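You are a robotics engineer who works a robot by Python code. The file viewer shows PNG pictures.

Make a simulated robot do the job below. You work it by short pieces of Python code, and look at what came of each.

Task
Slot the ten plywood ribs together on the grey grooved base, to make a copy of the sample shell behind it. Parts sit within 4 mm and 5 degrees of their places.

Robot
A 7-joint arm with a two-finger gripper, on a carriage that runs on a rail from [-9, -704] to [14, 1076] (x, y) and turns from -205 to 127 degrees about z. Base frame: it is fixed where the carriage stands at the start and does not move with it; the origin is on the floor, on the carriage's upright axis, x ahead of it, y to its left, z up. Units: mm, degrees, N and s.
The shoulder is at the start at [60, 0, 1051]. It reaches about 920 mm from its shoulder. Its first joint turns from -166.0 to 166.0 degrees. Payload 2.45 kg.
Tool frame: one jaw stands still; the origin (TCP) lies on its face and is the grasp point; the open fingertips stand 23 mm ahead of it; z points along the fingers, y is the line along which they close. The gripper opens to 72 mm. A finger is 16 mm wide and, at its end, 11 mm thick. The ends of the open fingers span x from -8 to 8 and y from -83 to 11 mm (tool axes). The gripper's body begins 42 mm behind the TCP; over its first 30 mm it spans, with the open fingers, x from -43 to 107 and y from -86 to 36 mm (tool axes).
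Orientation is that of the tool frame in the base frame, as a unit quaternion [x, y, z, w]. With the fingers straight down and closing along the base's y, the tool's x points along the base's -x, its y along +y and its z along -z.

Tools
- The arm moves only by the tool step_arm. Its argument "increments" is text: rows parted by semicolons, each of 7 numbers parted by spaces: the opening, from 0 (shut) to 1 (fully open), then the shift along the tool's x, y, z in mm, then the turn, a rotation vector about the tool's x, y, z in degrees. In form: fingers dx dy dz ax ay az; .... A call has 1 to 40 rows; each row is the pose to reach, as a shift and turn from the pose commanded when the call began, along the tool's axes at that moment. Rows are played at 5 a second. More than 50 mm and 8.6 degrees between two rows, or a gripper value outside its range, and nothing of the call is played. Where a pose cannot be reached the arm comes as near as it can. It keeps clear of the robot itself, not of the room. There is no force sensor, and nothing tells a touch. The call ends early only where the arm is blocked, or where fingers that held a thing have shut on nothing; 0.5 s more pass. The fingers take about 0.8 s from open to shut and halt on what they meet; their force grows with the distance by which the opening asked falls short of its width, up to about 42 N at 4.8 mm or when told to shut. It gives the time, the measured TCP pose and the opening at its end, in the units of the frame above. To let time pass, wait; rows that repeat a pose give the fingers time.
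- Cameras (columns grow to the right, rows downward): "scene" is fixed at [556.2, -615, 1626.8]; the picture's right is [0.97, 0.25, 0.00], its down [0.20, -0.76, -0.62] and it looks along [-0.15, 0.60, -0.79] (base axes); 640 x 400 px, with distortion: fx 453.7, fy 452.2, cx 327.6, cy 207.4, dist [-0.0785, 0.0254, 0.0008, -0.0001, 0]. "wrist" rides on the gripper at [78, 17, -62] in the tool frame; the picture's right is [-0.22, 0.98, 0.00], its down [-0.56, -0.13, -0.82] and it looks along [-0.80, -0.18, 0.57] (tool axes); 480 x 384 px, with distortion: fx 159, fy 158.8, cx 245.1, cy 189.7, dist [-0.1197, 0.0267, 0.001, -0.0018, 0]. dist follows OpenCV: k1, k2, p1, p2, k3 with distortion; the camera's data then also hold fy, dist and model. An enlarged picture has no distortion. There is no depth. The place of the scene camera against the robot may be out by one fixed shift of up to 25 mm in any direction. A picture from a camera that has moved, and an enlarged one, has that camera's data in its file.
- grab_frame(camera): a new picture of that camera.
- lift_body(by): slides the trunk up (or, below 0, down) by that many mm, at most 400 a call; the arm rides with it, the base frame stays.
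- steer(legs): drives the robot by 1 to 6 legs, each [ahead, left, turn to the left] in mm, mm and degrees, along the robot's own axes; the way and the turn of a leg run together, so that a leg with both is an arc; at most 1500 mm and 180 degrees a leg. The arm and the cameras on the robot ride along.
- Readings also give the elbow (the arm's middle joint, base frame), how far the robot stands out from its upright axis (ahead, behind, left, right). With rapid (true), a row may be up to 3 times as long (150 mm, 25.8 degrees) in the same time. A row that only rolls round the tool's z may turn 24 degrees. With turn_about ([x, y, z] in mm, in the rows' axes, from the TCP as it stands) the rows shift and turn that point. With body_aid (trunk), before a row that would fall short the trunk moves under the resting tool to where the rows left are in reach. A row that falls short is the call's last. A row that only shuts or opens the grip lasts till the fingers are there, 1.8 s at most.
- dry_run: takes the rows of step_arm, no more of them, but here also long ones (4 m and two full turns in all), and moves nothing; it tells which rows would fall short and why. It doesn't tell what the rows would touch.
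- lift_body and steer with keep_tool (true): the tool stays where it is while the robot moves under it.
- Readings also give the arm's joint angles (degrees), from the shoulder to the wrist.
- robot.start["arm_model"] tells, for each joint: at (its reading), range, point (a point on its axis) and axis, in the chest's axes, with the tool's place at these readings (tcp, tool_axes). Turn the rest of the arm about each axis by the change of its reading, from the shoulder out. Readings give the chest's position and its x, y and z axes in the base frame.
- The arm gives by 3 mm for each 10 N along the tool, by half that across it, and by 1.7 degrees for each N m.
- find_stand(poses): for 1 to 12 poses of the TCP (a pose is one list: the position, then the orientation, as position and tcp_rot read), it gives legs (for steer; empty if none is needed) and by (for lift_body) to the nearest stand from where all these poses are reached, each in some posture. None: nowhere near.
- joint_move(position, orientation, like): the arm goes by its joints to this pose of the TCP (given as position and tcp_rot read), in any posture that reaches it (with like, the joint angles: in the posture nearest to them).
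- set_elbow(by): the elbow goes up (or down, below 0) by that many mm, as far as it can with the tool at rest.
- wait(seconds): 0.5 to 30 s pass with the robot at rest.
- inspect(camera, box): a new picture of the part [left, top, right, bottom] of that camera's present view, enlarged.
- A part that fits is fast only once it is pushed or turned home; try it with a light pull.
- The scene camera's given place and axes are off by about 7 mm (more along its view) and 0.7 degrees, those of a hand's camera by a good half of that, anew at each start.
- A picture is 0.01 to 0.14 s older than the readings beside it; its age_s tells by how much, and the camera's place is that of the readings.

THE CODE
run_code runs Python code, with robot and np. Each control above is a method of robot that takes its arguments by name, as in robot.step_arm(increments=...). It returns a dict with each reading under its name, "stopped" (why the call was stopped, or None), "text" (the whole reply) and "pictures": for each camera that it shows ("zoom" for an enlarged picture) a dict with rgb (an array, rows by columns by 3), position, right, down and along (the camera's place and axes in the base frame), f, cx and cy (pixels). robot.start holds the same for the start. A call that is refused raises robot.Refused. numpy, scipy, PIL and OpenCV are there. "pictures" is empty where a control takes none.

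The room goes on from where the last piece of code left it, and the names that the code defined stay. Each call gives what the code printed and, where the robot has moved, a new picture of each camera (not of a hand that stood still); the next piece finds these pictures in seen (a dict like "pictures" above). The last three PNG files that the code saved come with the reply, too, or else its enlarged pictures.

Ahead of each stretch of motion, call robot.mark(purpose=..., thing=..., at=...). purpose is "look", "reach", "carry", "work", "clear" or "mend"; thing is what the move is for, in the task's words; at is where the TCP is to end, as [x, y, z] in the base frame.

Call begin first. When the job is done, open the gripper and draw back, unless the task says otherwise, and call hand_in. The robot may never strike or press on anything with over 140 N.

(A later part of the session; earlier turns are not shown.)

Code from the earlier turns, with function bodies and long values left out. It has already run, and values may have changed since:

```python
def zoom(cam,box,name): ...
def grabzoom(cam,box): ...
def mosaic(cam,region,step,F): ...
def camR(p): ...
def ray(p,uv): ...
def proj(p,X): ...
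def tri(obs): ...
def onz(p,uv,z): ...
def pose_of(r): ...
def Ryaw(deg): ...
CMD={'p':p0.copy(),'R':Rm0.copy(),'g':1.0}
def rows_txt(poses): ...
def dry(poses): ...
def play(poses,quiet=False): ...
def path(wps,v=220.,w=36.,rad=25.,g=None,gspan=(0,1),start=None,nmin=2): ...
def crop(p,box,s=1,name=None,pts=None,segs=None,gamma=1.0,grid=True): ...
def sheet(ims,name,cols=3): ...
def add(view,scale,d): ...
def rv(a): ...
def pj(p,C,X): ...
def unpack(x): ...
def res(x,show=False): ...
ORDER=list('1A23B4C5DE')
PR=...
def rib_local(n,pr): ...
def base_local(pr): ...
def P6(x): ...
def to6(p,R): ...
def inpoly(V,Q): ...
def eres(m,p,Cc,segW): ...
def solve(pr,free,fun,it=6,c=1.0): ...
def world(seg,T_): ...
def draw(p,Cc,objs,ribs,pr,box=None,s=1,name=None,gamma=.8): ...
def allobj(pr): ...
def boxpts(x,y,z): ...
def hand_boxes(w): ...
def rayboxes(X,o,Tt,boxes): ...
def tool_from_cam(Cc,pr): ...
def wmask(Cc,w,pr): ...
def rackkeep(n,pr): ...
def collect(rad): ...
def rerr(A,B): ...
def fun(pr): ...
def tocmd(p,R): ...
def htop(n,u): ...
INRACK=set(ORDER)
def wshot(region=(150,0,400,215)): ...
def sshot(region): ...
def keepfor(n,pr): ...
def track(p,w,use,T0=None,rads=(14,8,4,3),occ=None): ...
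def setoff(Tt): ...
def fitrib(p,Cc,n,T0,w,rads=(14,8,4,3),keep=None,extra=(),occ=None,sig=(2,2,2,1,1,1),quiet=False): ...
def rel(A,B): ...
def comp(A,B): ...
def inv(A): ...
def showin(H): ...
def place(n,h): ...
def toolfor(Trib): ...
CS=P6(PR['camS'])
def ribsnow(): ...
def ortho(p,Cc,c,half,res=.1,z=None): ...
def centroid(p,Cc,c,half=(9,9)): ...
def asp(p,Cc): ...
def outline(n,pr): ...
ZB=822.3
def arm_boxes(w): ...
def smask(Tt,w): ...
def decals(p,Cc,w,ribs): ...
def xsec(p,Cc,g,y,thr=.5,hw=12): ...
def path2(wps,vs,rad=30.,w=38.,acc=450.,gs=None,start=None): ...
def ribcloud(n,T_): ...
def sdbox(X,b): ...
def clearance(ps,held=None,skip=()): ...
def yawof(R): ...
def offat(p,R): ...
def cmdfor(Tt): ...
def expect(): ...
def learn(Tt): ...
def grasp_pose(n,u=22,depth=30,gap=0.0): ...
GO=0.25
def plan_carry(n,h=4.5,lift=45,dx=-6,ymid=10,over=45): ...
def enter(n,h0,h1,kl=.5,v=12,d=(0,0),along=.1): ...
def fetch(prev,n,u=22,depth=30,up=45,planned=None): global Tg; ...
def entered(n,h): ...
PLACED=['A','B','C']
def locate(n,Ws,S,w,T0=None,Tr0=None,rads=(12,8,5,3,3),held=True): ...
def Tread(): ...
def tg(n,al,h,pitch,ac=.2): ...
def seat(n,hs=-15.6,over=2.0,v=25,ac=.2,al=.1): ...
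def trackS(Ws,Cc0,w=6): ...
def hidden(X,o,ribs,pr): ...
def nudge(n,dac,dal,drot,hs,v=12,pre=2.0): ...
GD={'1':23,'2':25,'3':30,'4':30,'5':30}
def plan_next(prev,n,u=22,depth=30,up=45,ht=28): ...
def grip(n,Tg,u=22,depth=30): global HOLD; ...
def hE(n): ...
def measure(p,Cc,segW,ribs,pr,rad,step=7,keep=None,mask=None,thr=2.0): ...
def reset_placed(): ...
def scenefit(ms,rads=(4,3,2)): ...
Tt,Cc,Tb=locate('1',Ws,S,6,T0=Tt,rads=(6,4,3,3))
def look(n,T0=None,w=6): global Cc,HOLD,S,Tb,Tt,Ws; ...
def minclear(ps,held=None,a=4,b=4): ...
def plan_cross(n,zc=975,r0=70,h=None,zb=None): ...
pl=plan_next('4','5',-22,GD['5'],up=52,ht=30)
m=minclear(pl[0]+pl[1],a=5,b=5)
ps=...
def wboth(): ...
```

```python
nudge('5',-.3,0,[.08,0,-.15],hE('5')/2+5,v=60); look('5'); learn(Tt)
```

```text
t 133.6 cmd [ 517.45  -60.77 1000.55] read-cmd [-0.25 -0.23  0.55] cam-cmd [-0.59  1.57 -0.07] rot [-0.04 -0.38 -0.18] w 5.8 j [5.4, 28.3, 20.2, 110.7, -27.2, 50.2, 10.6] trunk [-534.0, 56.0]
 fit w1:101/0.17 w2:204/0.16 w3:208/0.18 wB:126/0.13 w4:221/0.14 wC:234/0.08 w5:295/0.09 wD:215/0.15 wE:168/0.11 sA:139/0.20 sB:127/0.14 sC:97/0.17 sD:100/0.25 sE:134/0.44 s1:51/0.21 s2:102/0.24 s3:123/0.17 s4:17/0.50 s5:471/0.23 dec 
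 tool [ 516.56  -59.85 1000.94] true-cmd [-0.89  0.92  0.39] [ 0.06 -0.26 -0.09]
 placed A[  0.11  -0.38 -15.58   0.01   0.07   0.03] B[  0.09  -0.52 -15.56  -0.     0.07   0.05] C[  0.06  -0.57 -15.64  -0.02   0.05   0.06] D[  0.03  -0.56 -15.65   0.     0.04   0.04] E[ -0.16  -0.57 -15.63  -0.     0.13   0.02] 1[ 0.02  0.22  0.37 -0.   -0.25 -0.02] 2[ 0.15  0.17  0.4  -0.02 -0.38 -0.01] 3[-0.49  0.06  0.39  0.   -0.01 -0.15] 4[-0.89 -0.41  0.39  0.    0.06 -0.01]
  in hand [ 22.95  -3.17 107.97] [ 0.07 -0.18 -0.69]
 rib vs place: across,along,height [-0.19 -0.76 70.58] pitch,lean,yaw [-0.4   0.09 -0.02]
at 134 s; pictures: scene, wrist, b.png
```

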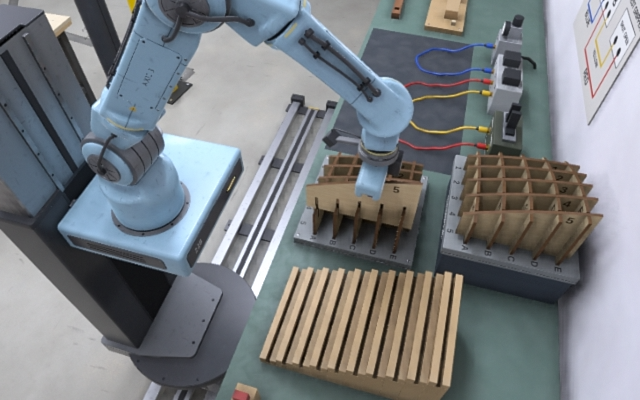

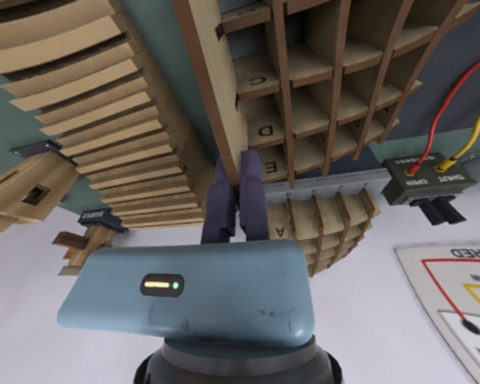

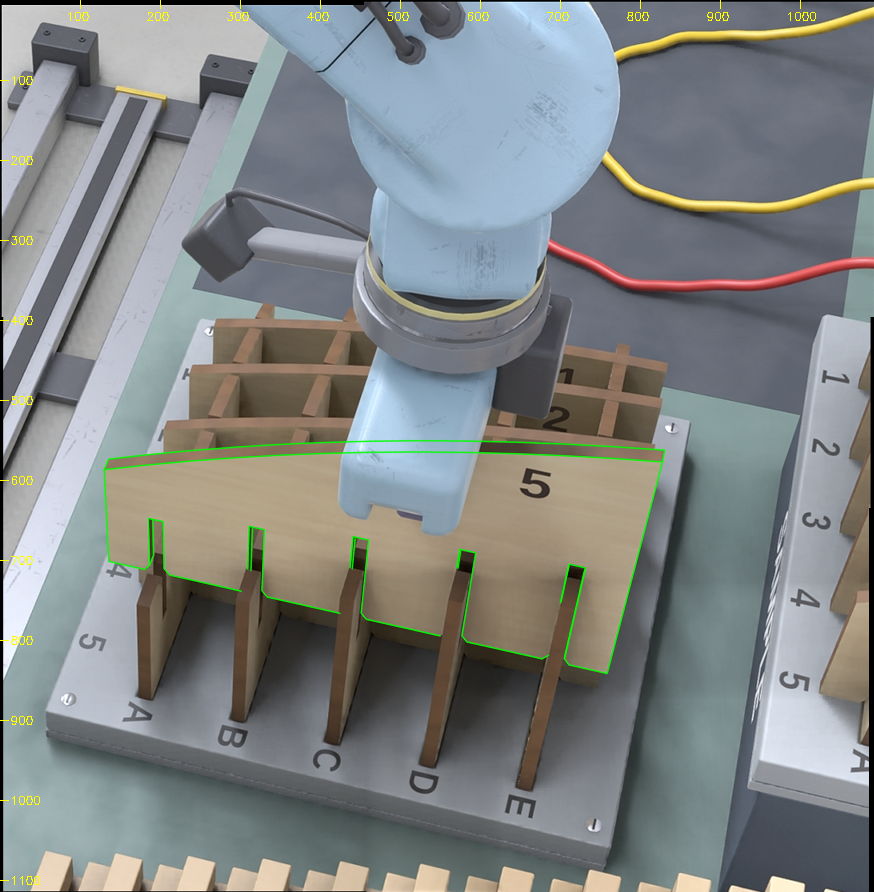

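```python
robot.mark(purpose='work',thing='plywood rib 5',at=toolfor(place('5',.3))[0].tolist())
nudge('5',-.12,.42,[.22,0,0],-2.2,v=36,pre=2); look('5')
```

```text
t 136.3 cmd [517.45 -60.89 927.68] read-cmd [ 0.55 -0.81  1.92] cam-cmd [-2.23  0.09  2.6 ] rot [-0.04 -0.03 -0.18] w 5.8 j [2.8, 35.5, 16.8, 113.3, -27.8, 39.2, 16.8] trunk [-534.0, 56.0]
 fit w2:76/0.19 w3:246/0.24 wB:319/0.16 w4:255/0.20 wC:329/0.15 w5:226/0.11 wD:194/0.09 wE:135/0.10 sA:112/0.14 sB:117/0.15 sC:32/0.19 sD:74/0.28 sE:170/0.40 s1:41/0.12 s2:45/0.13 s3:59/0.17 s4:130/0.21 s5:289/0.28 dec 
 tool [516.92 -60.5  930.56] true-cmd [-0.53  0.39  2.88] [ 0.08 -0.01 -0.05]
 placed A[  0.11  -0.42 -15.57   0.01   0.05   0.04] B[  0.07  -0.58 -15.56   0.02   0.08   0.04] C[  0.02  -0.67 -15.74  -0.02   0.06   0.08] D[  0.16  -0.55 -15.72   0.03  -0.03   0.01] E[ -0.05  -0.66 -15.61   0.01   0.04   0.04] 1[-0.06  0.26  0.43 -0.02 -0.33  0.03] 2[-0.01  0.24  0.46 -0.02 -0.31  0.02] 3[-0.62  0.15  0.44  0.   -0.04 -0.15] 4[-0.8  -0.03  0.34 -0.02 -0.06 -0.01]
  in hand [ 22.8   -3.16 108.  ] [ 0.06 -0.27 -0.71]
 rib vs place: across,along,height [-0.8  -0.39  0.36] pitch,lean,yaw [-0.02  0.06  0.04]
at 136 s; pictures: scene, wrist, b.png
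```

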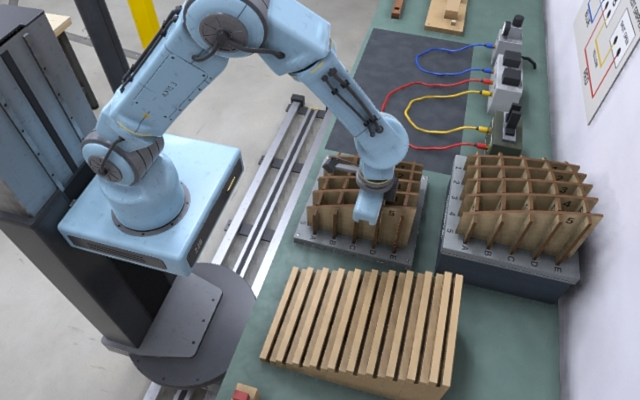

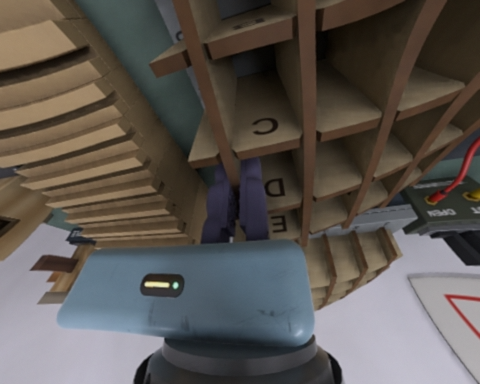

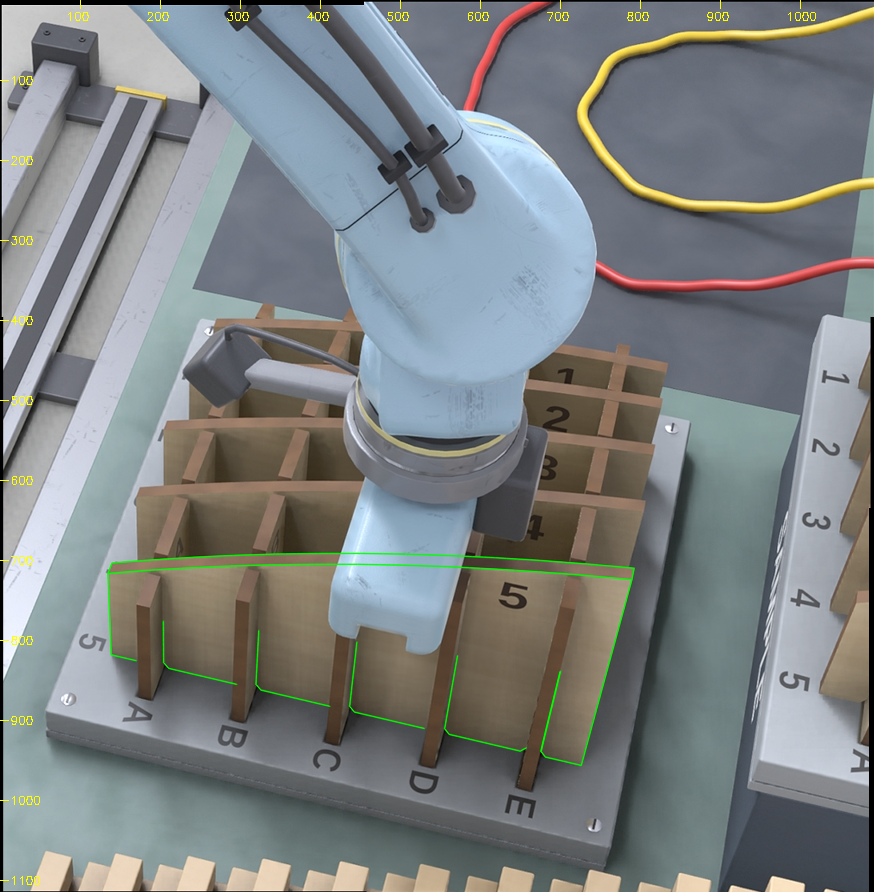

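```python
PLACED.append('5')
c,Rc=CMD['p'],CMD['R']; side=Rc[:,1]; end=np.array([420,-58,1150.])
rel_=[(c+[0,0,1.5],Rc,GO*.6),(c+side*1.0+[0,0,3],Rc,GO)]
ps=rel_+path2([(c+side*2.5+[0,0,12],Rc),(c+side*2.5+[0,0,100],Rc),(end,Rc)],[90,160,200],rad=[4,40],start=rel_[-1],gs=[(0,GO),(.4,GO),(1,1)])
clearance(ps)
robot.mark(purpose='clear',thing='plywood rib 5',at=end.tolist()); play(ps); expect()
Ws=[wshot((170,0,400,220))]; S=sshot((250,120,625,400))
Tt,Cc,_=locate(None,Ws,S,72,T0=Tread(),rads=(6,4,3,3))
for n in 'ABCDE12345':
    T_=fitrib(Ws[0],Cc,n,P6(PR['pose'+n]),72,rads=(4,3,2),keep=lambda X,I:X[:,2]>ZB+1,extra=[(S,CS,smask(Tt,72))],quiet=True)
    e=to6(*rel(place(n,-15.7 if n.isalpha() else .3),T_)); print(n,'off %.1f mm, %.2f deg'%(np.linalg.norm(e[:3]),np.linalg.norm(e[3:])))
crop(S,[200,0,2250,1150],.75,'a',grid=False); draw(Ws[0],Cc,[allobj(PR)[n] for n in ORDER],ribsnow(),PR,None,.8,'b');
```

```text
clear -1:5/0 -1:5/0 0:5/0 1:5/0 15:5/0 45:D/1 79:D/1 99: 99: 99: 99: 99:
t 139.1 cmd [ 420.  -58. 1150.] read-cmd [-0.9 -0.9 -0.1] cam-cmd [-0.08 -1.5  -0.73] rot [ 0.19 -0.14 -0.07] w 72.0 j [8.6, 4.5, 22.6, 114.5, -21.9, 72.4, -4.3] trunk [-534.0, 56.0]
 fit w1:170/0.14 wA:171/0.12 w2:163/0.13 w3:152/0.16 wB:166/0.12 w4:151/0.26 wC:151/0.13 w5:149/0.18 wD:134/0.16 wE:118/0.12 sA:187/0.14 sB:193/0.17 sC:212/0.17 sD:171/0.21 sE:172/0.45 s1:192/0.17 s2:204/0.21 s3:217/0.12 s4:231/0.17 s5:322/0.26 dec 3[-0.2 -0.3] 4[ 0.  -0.1] 5[ 0.3 -0.4]
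 tool [ 418.88  -58.88 1151.18] true-cmd [-1.12 -0.88  1.18] [ 0.25 -0.11 -0.03]
 placed A[  0.11  -0.61 -15.53   0.     0.08   0.04] B[  0.06  -0.65 -15.58   0.01   0.09   0.04] C[  0.07  -0.66 -15.67   0.01   0.04   0.04] D[  0.02  -0.66 -15.68   0.01   0.06   0.03] E[ -0.08  -0.72 -15.61   0.     0.06   0.04] 1[-0.09  0.19  0.26 -0.03 -0.24  0.01] 2[ 0.05  0.2   0.37 -0.01 -0.4   0.03] 3[-0.48  0.12  0.44 -0.02 -0.2  -0.11] 4[-0.67 -0.06  0.37 -0.02 -0.17  0.03] 5[-0.79 -0.04  0.27 -0.   -0.1   0.07]
A off 0.7 mm, 0.11 deg
B off 0.6 mm, 0.12 deg
C off 0.6 mm, 0.04 deg
D off 0.6 mm, 0.08 deg
E off 0.8 mm, 0.06 deg
1 off 0.2 mm, 0.18 deg
2 off 0.2 mm, 0.37 deg
3 off 0.7 mm, 0.18 deg
4 off 0.9 mm, 0.07 deg
5 off 1.0 mm, 0.02 deg
at 139 s; pictures: scene, wrist, a.png, b.png
```

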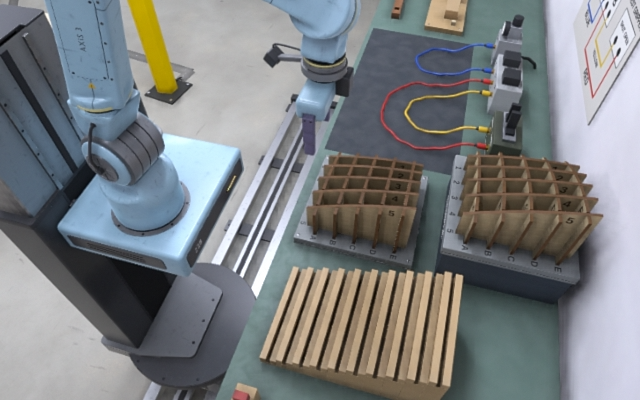

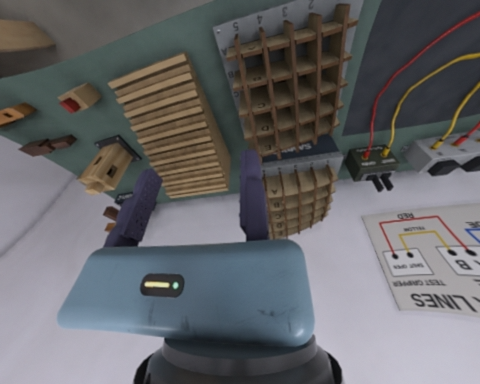

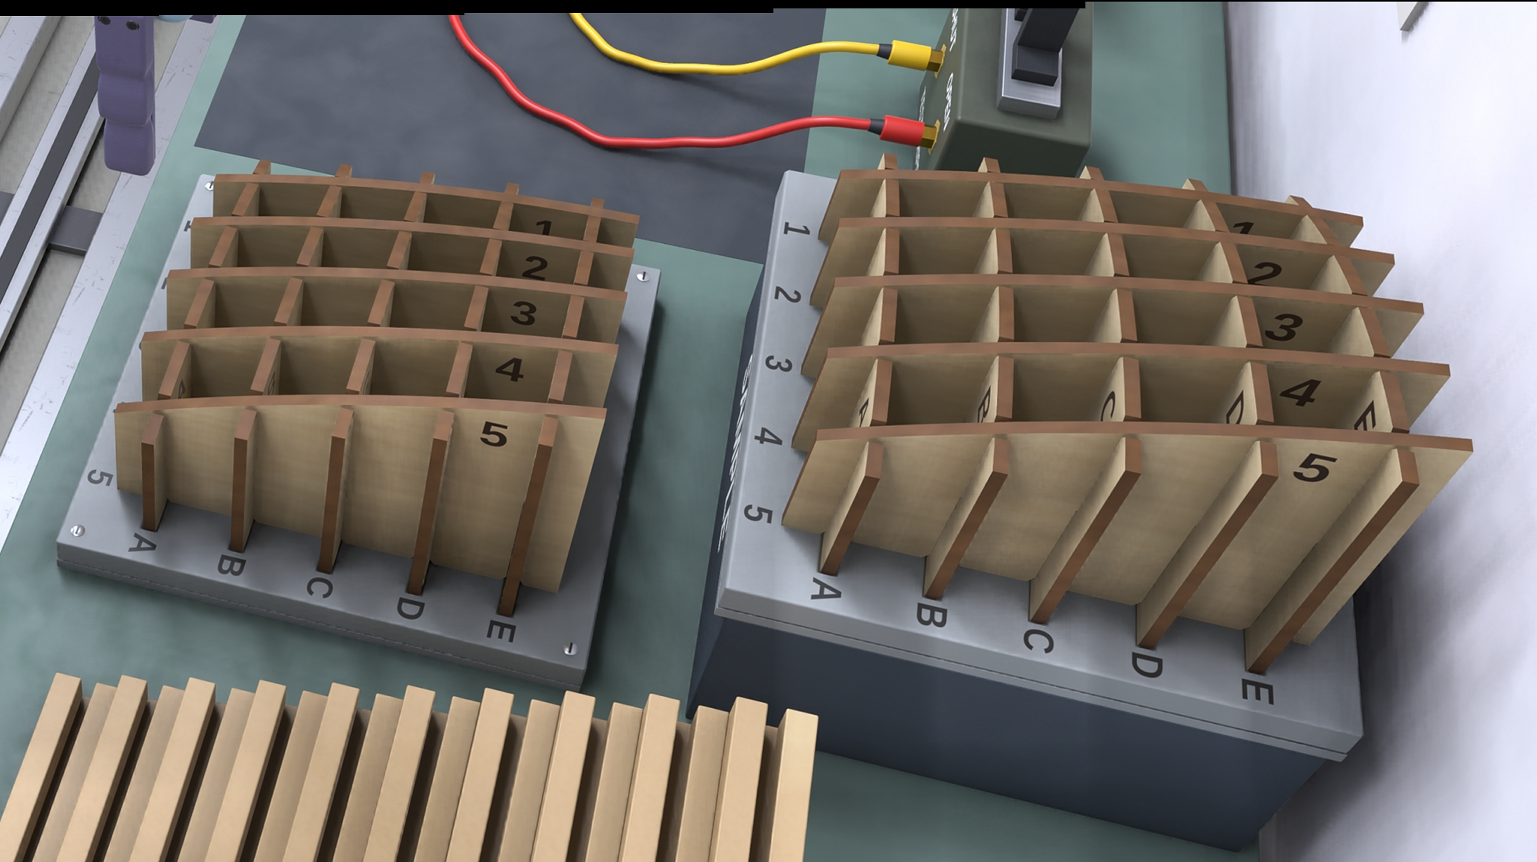

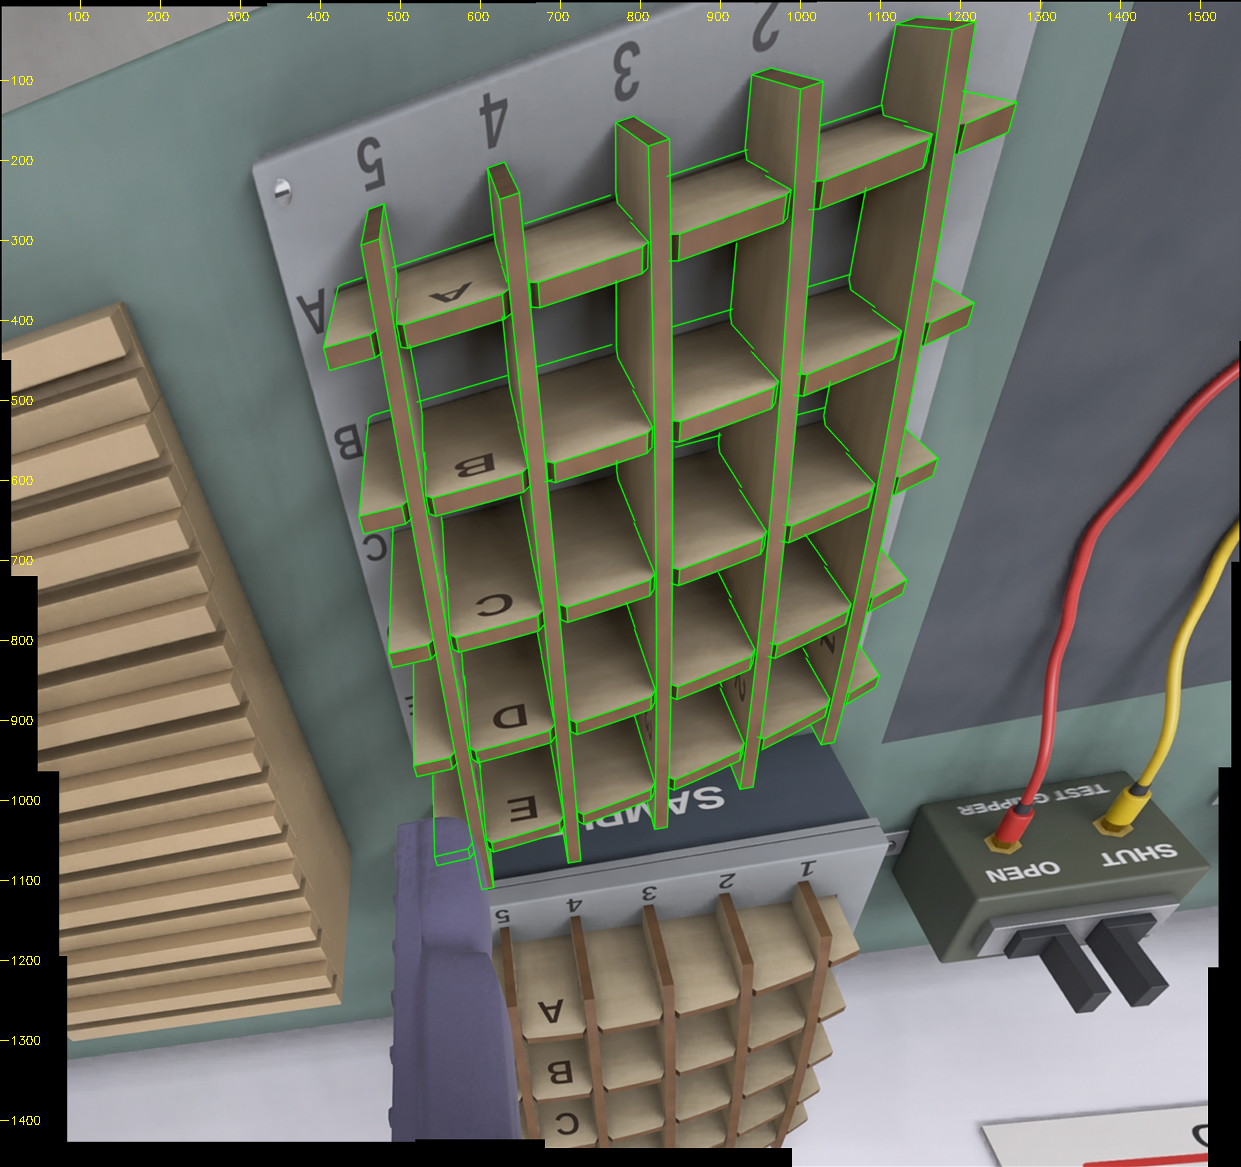

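Request:
hand_in()

```text
Handed in.
```

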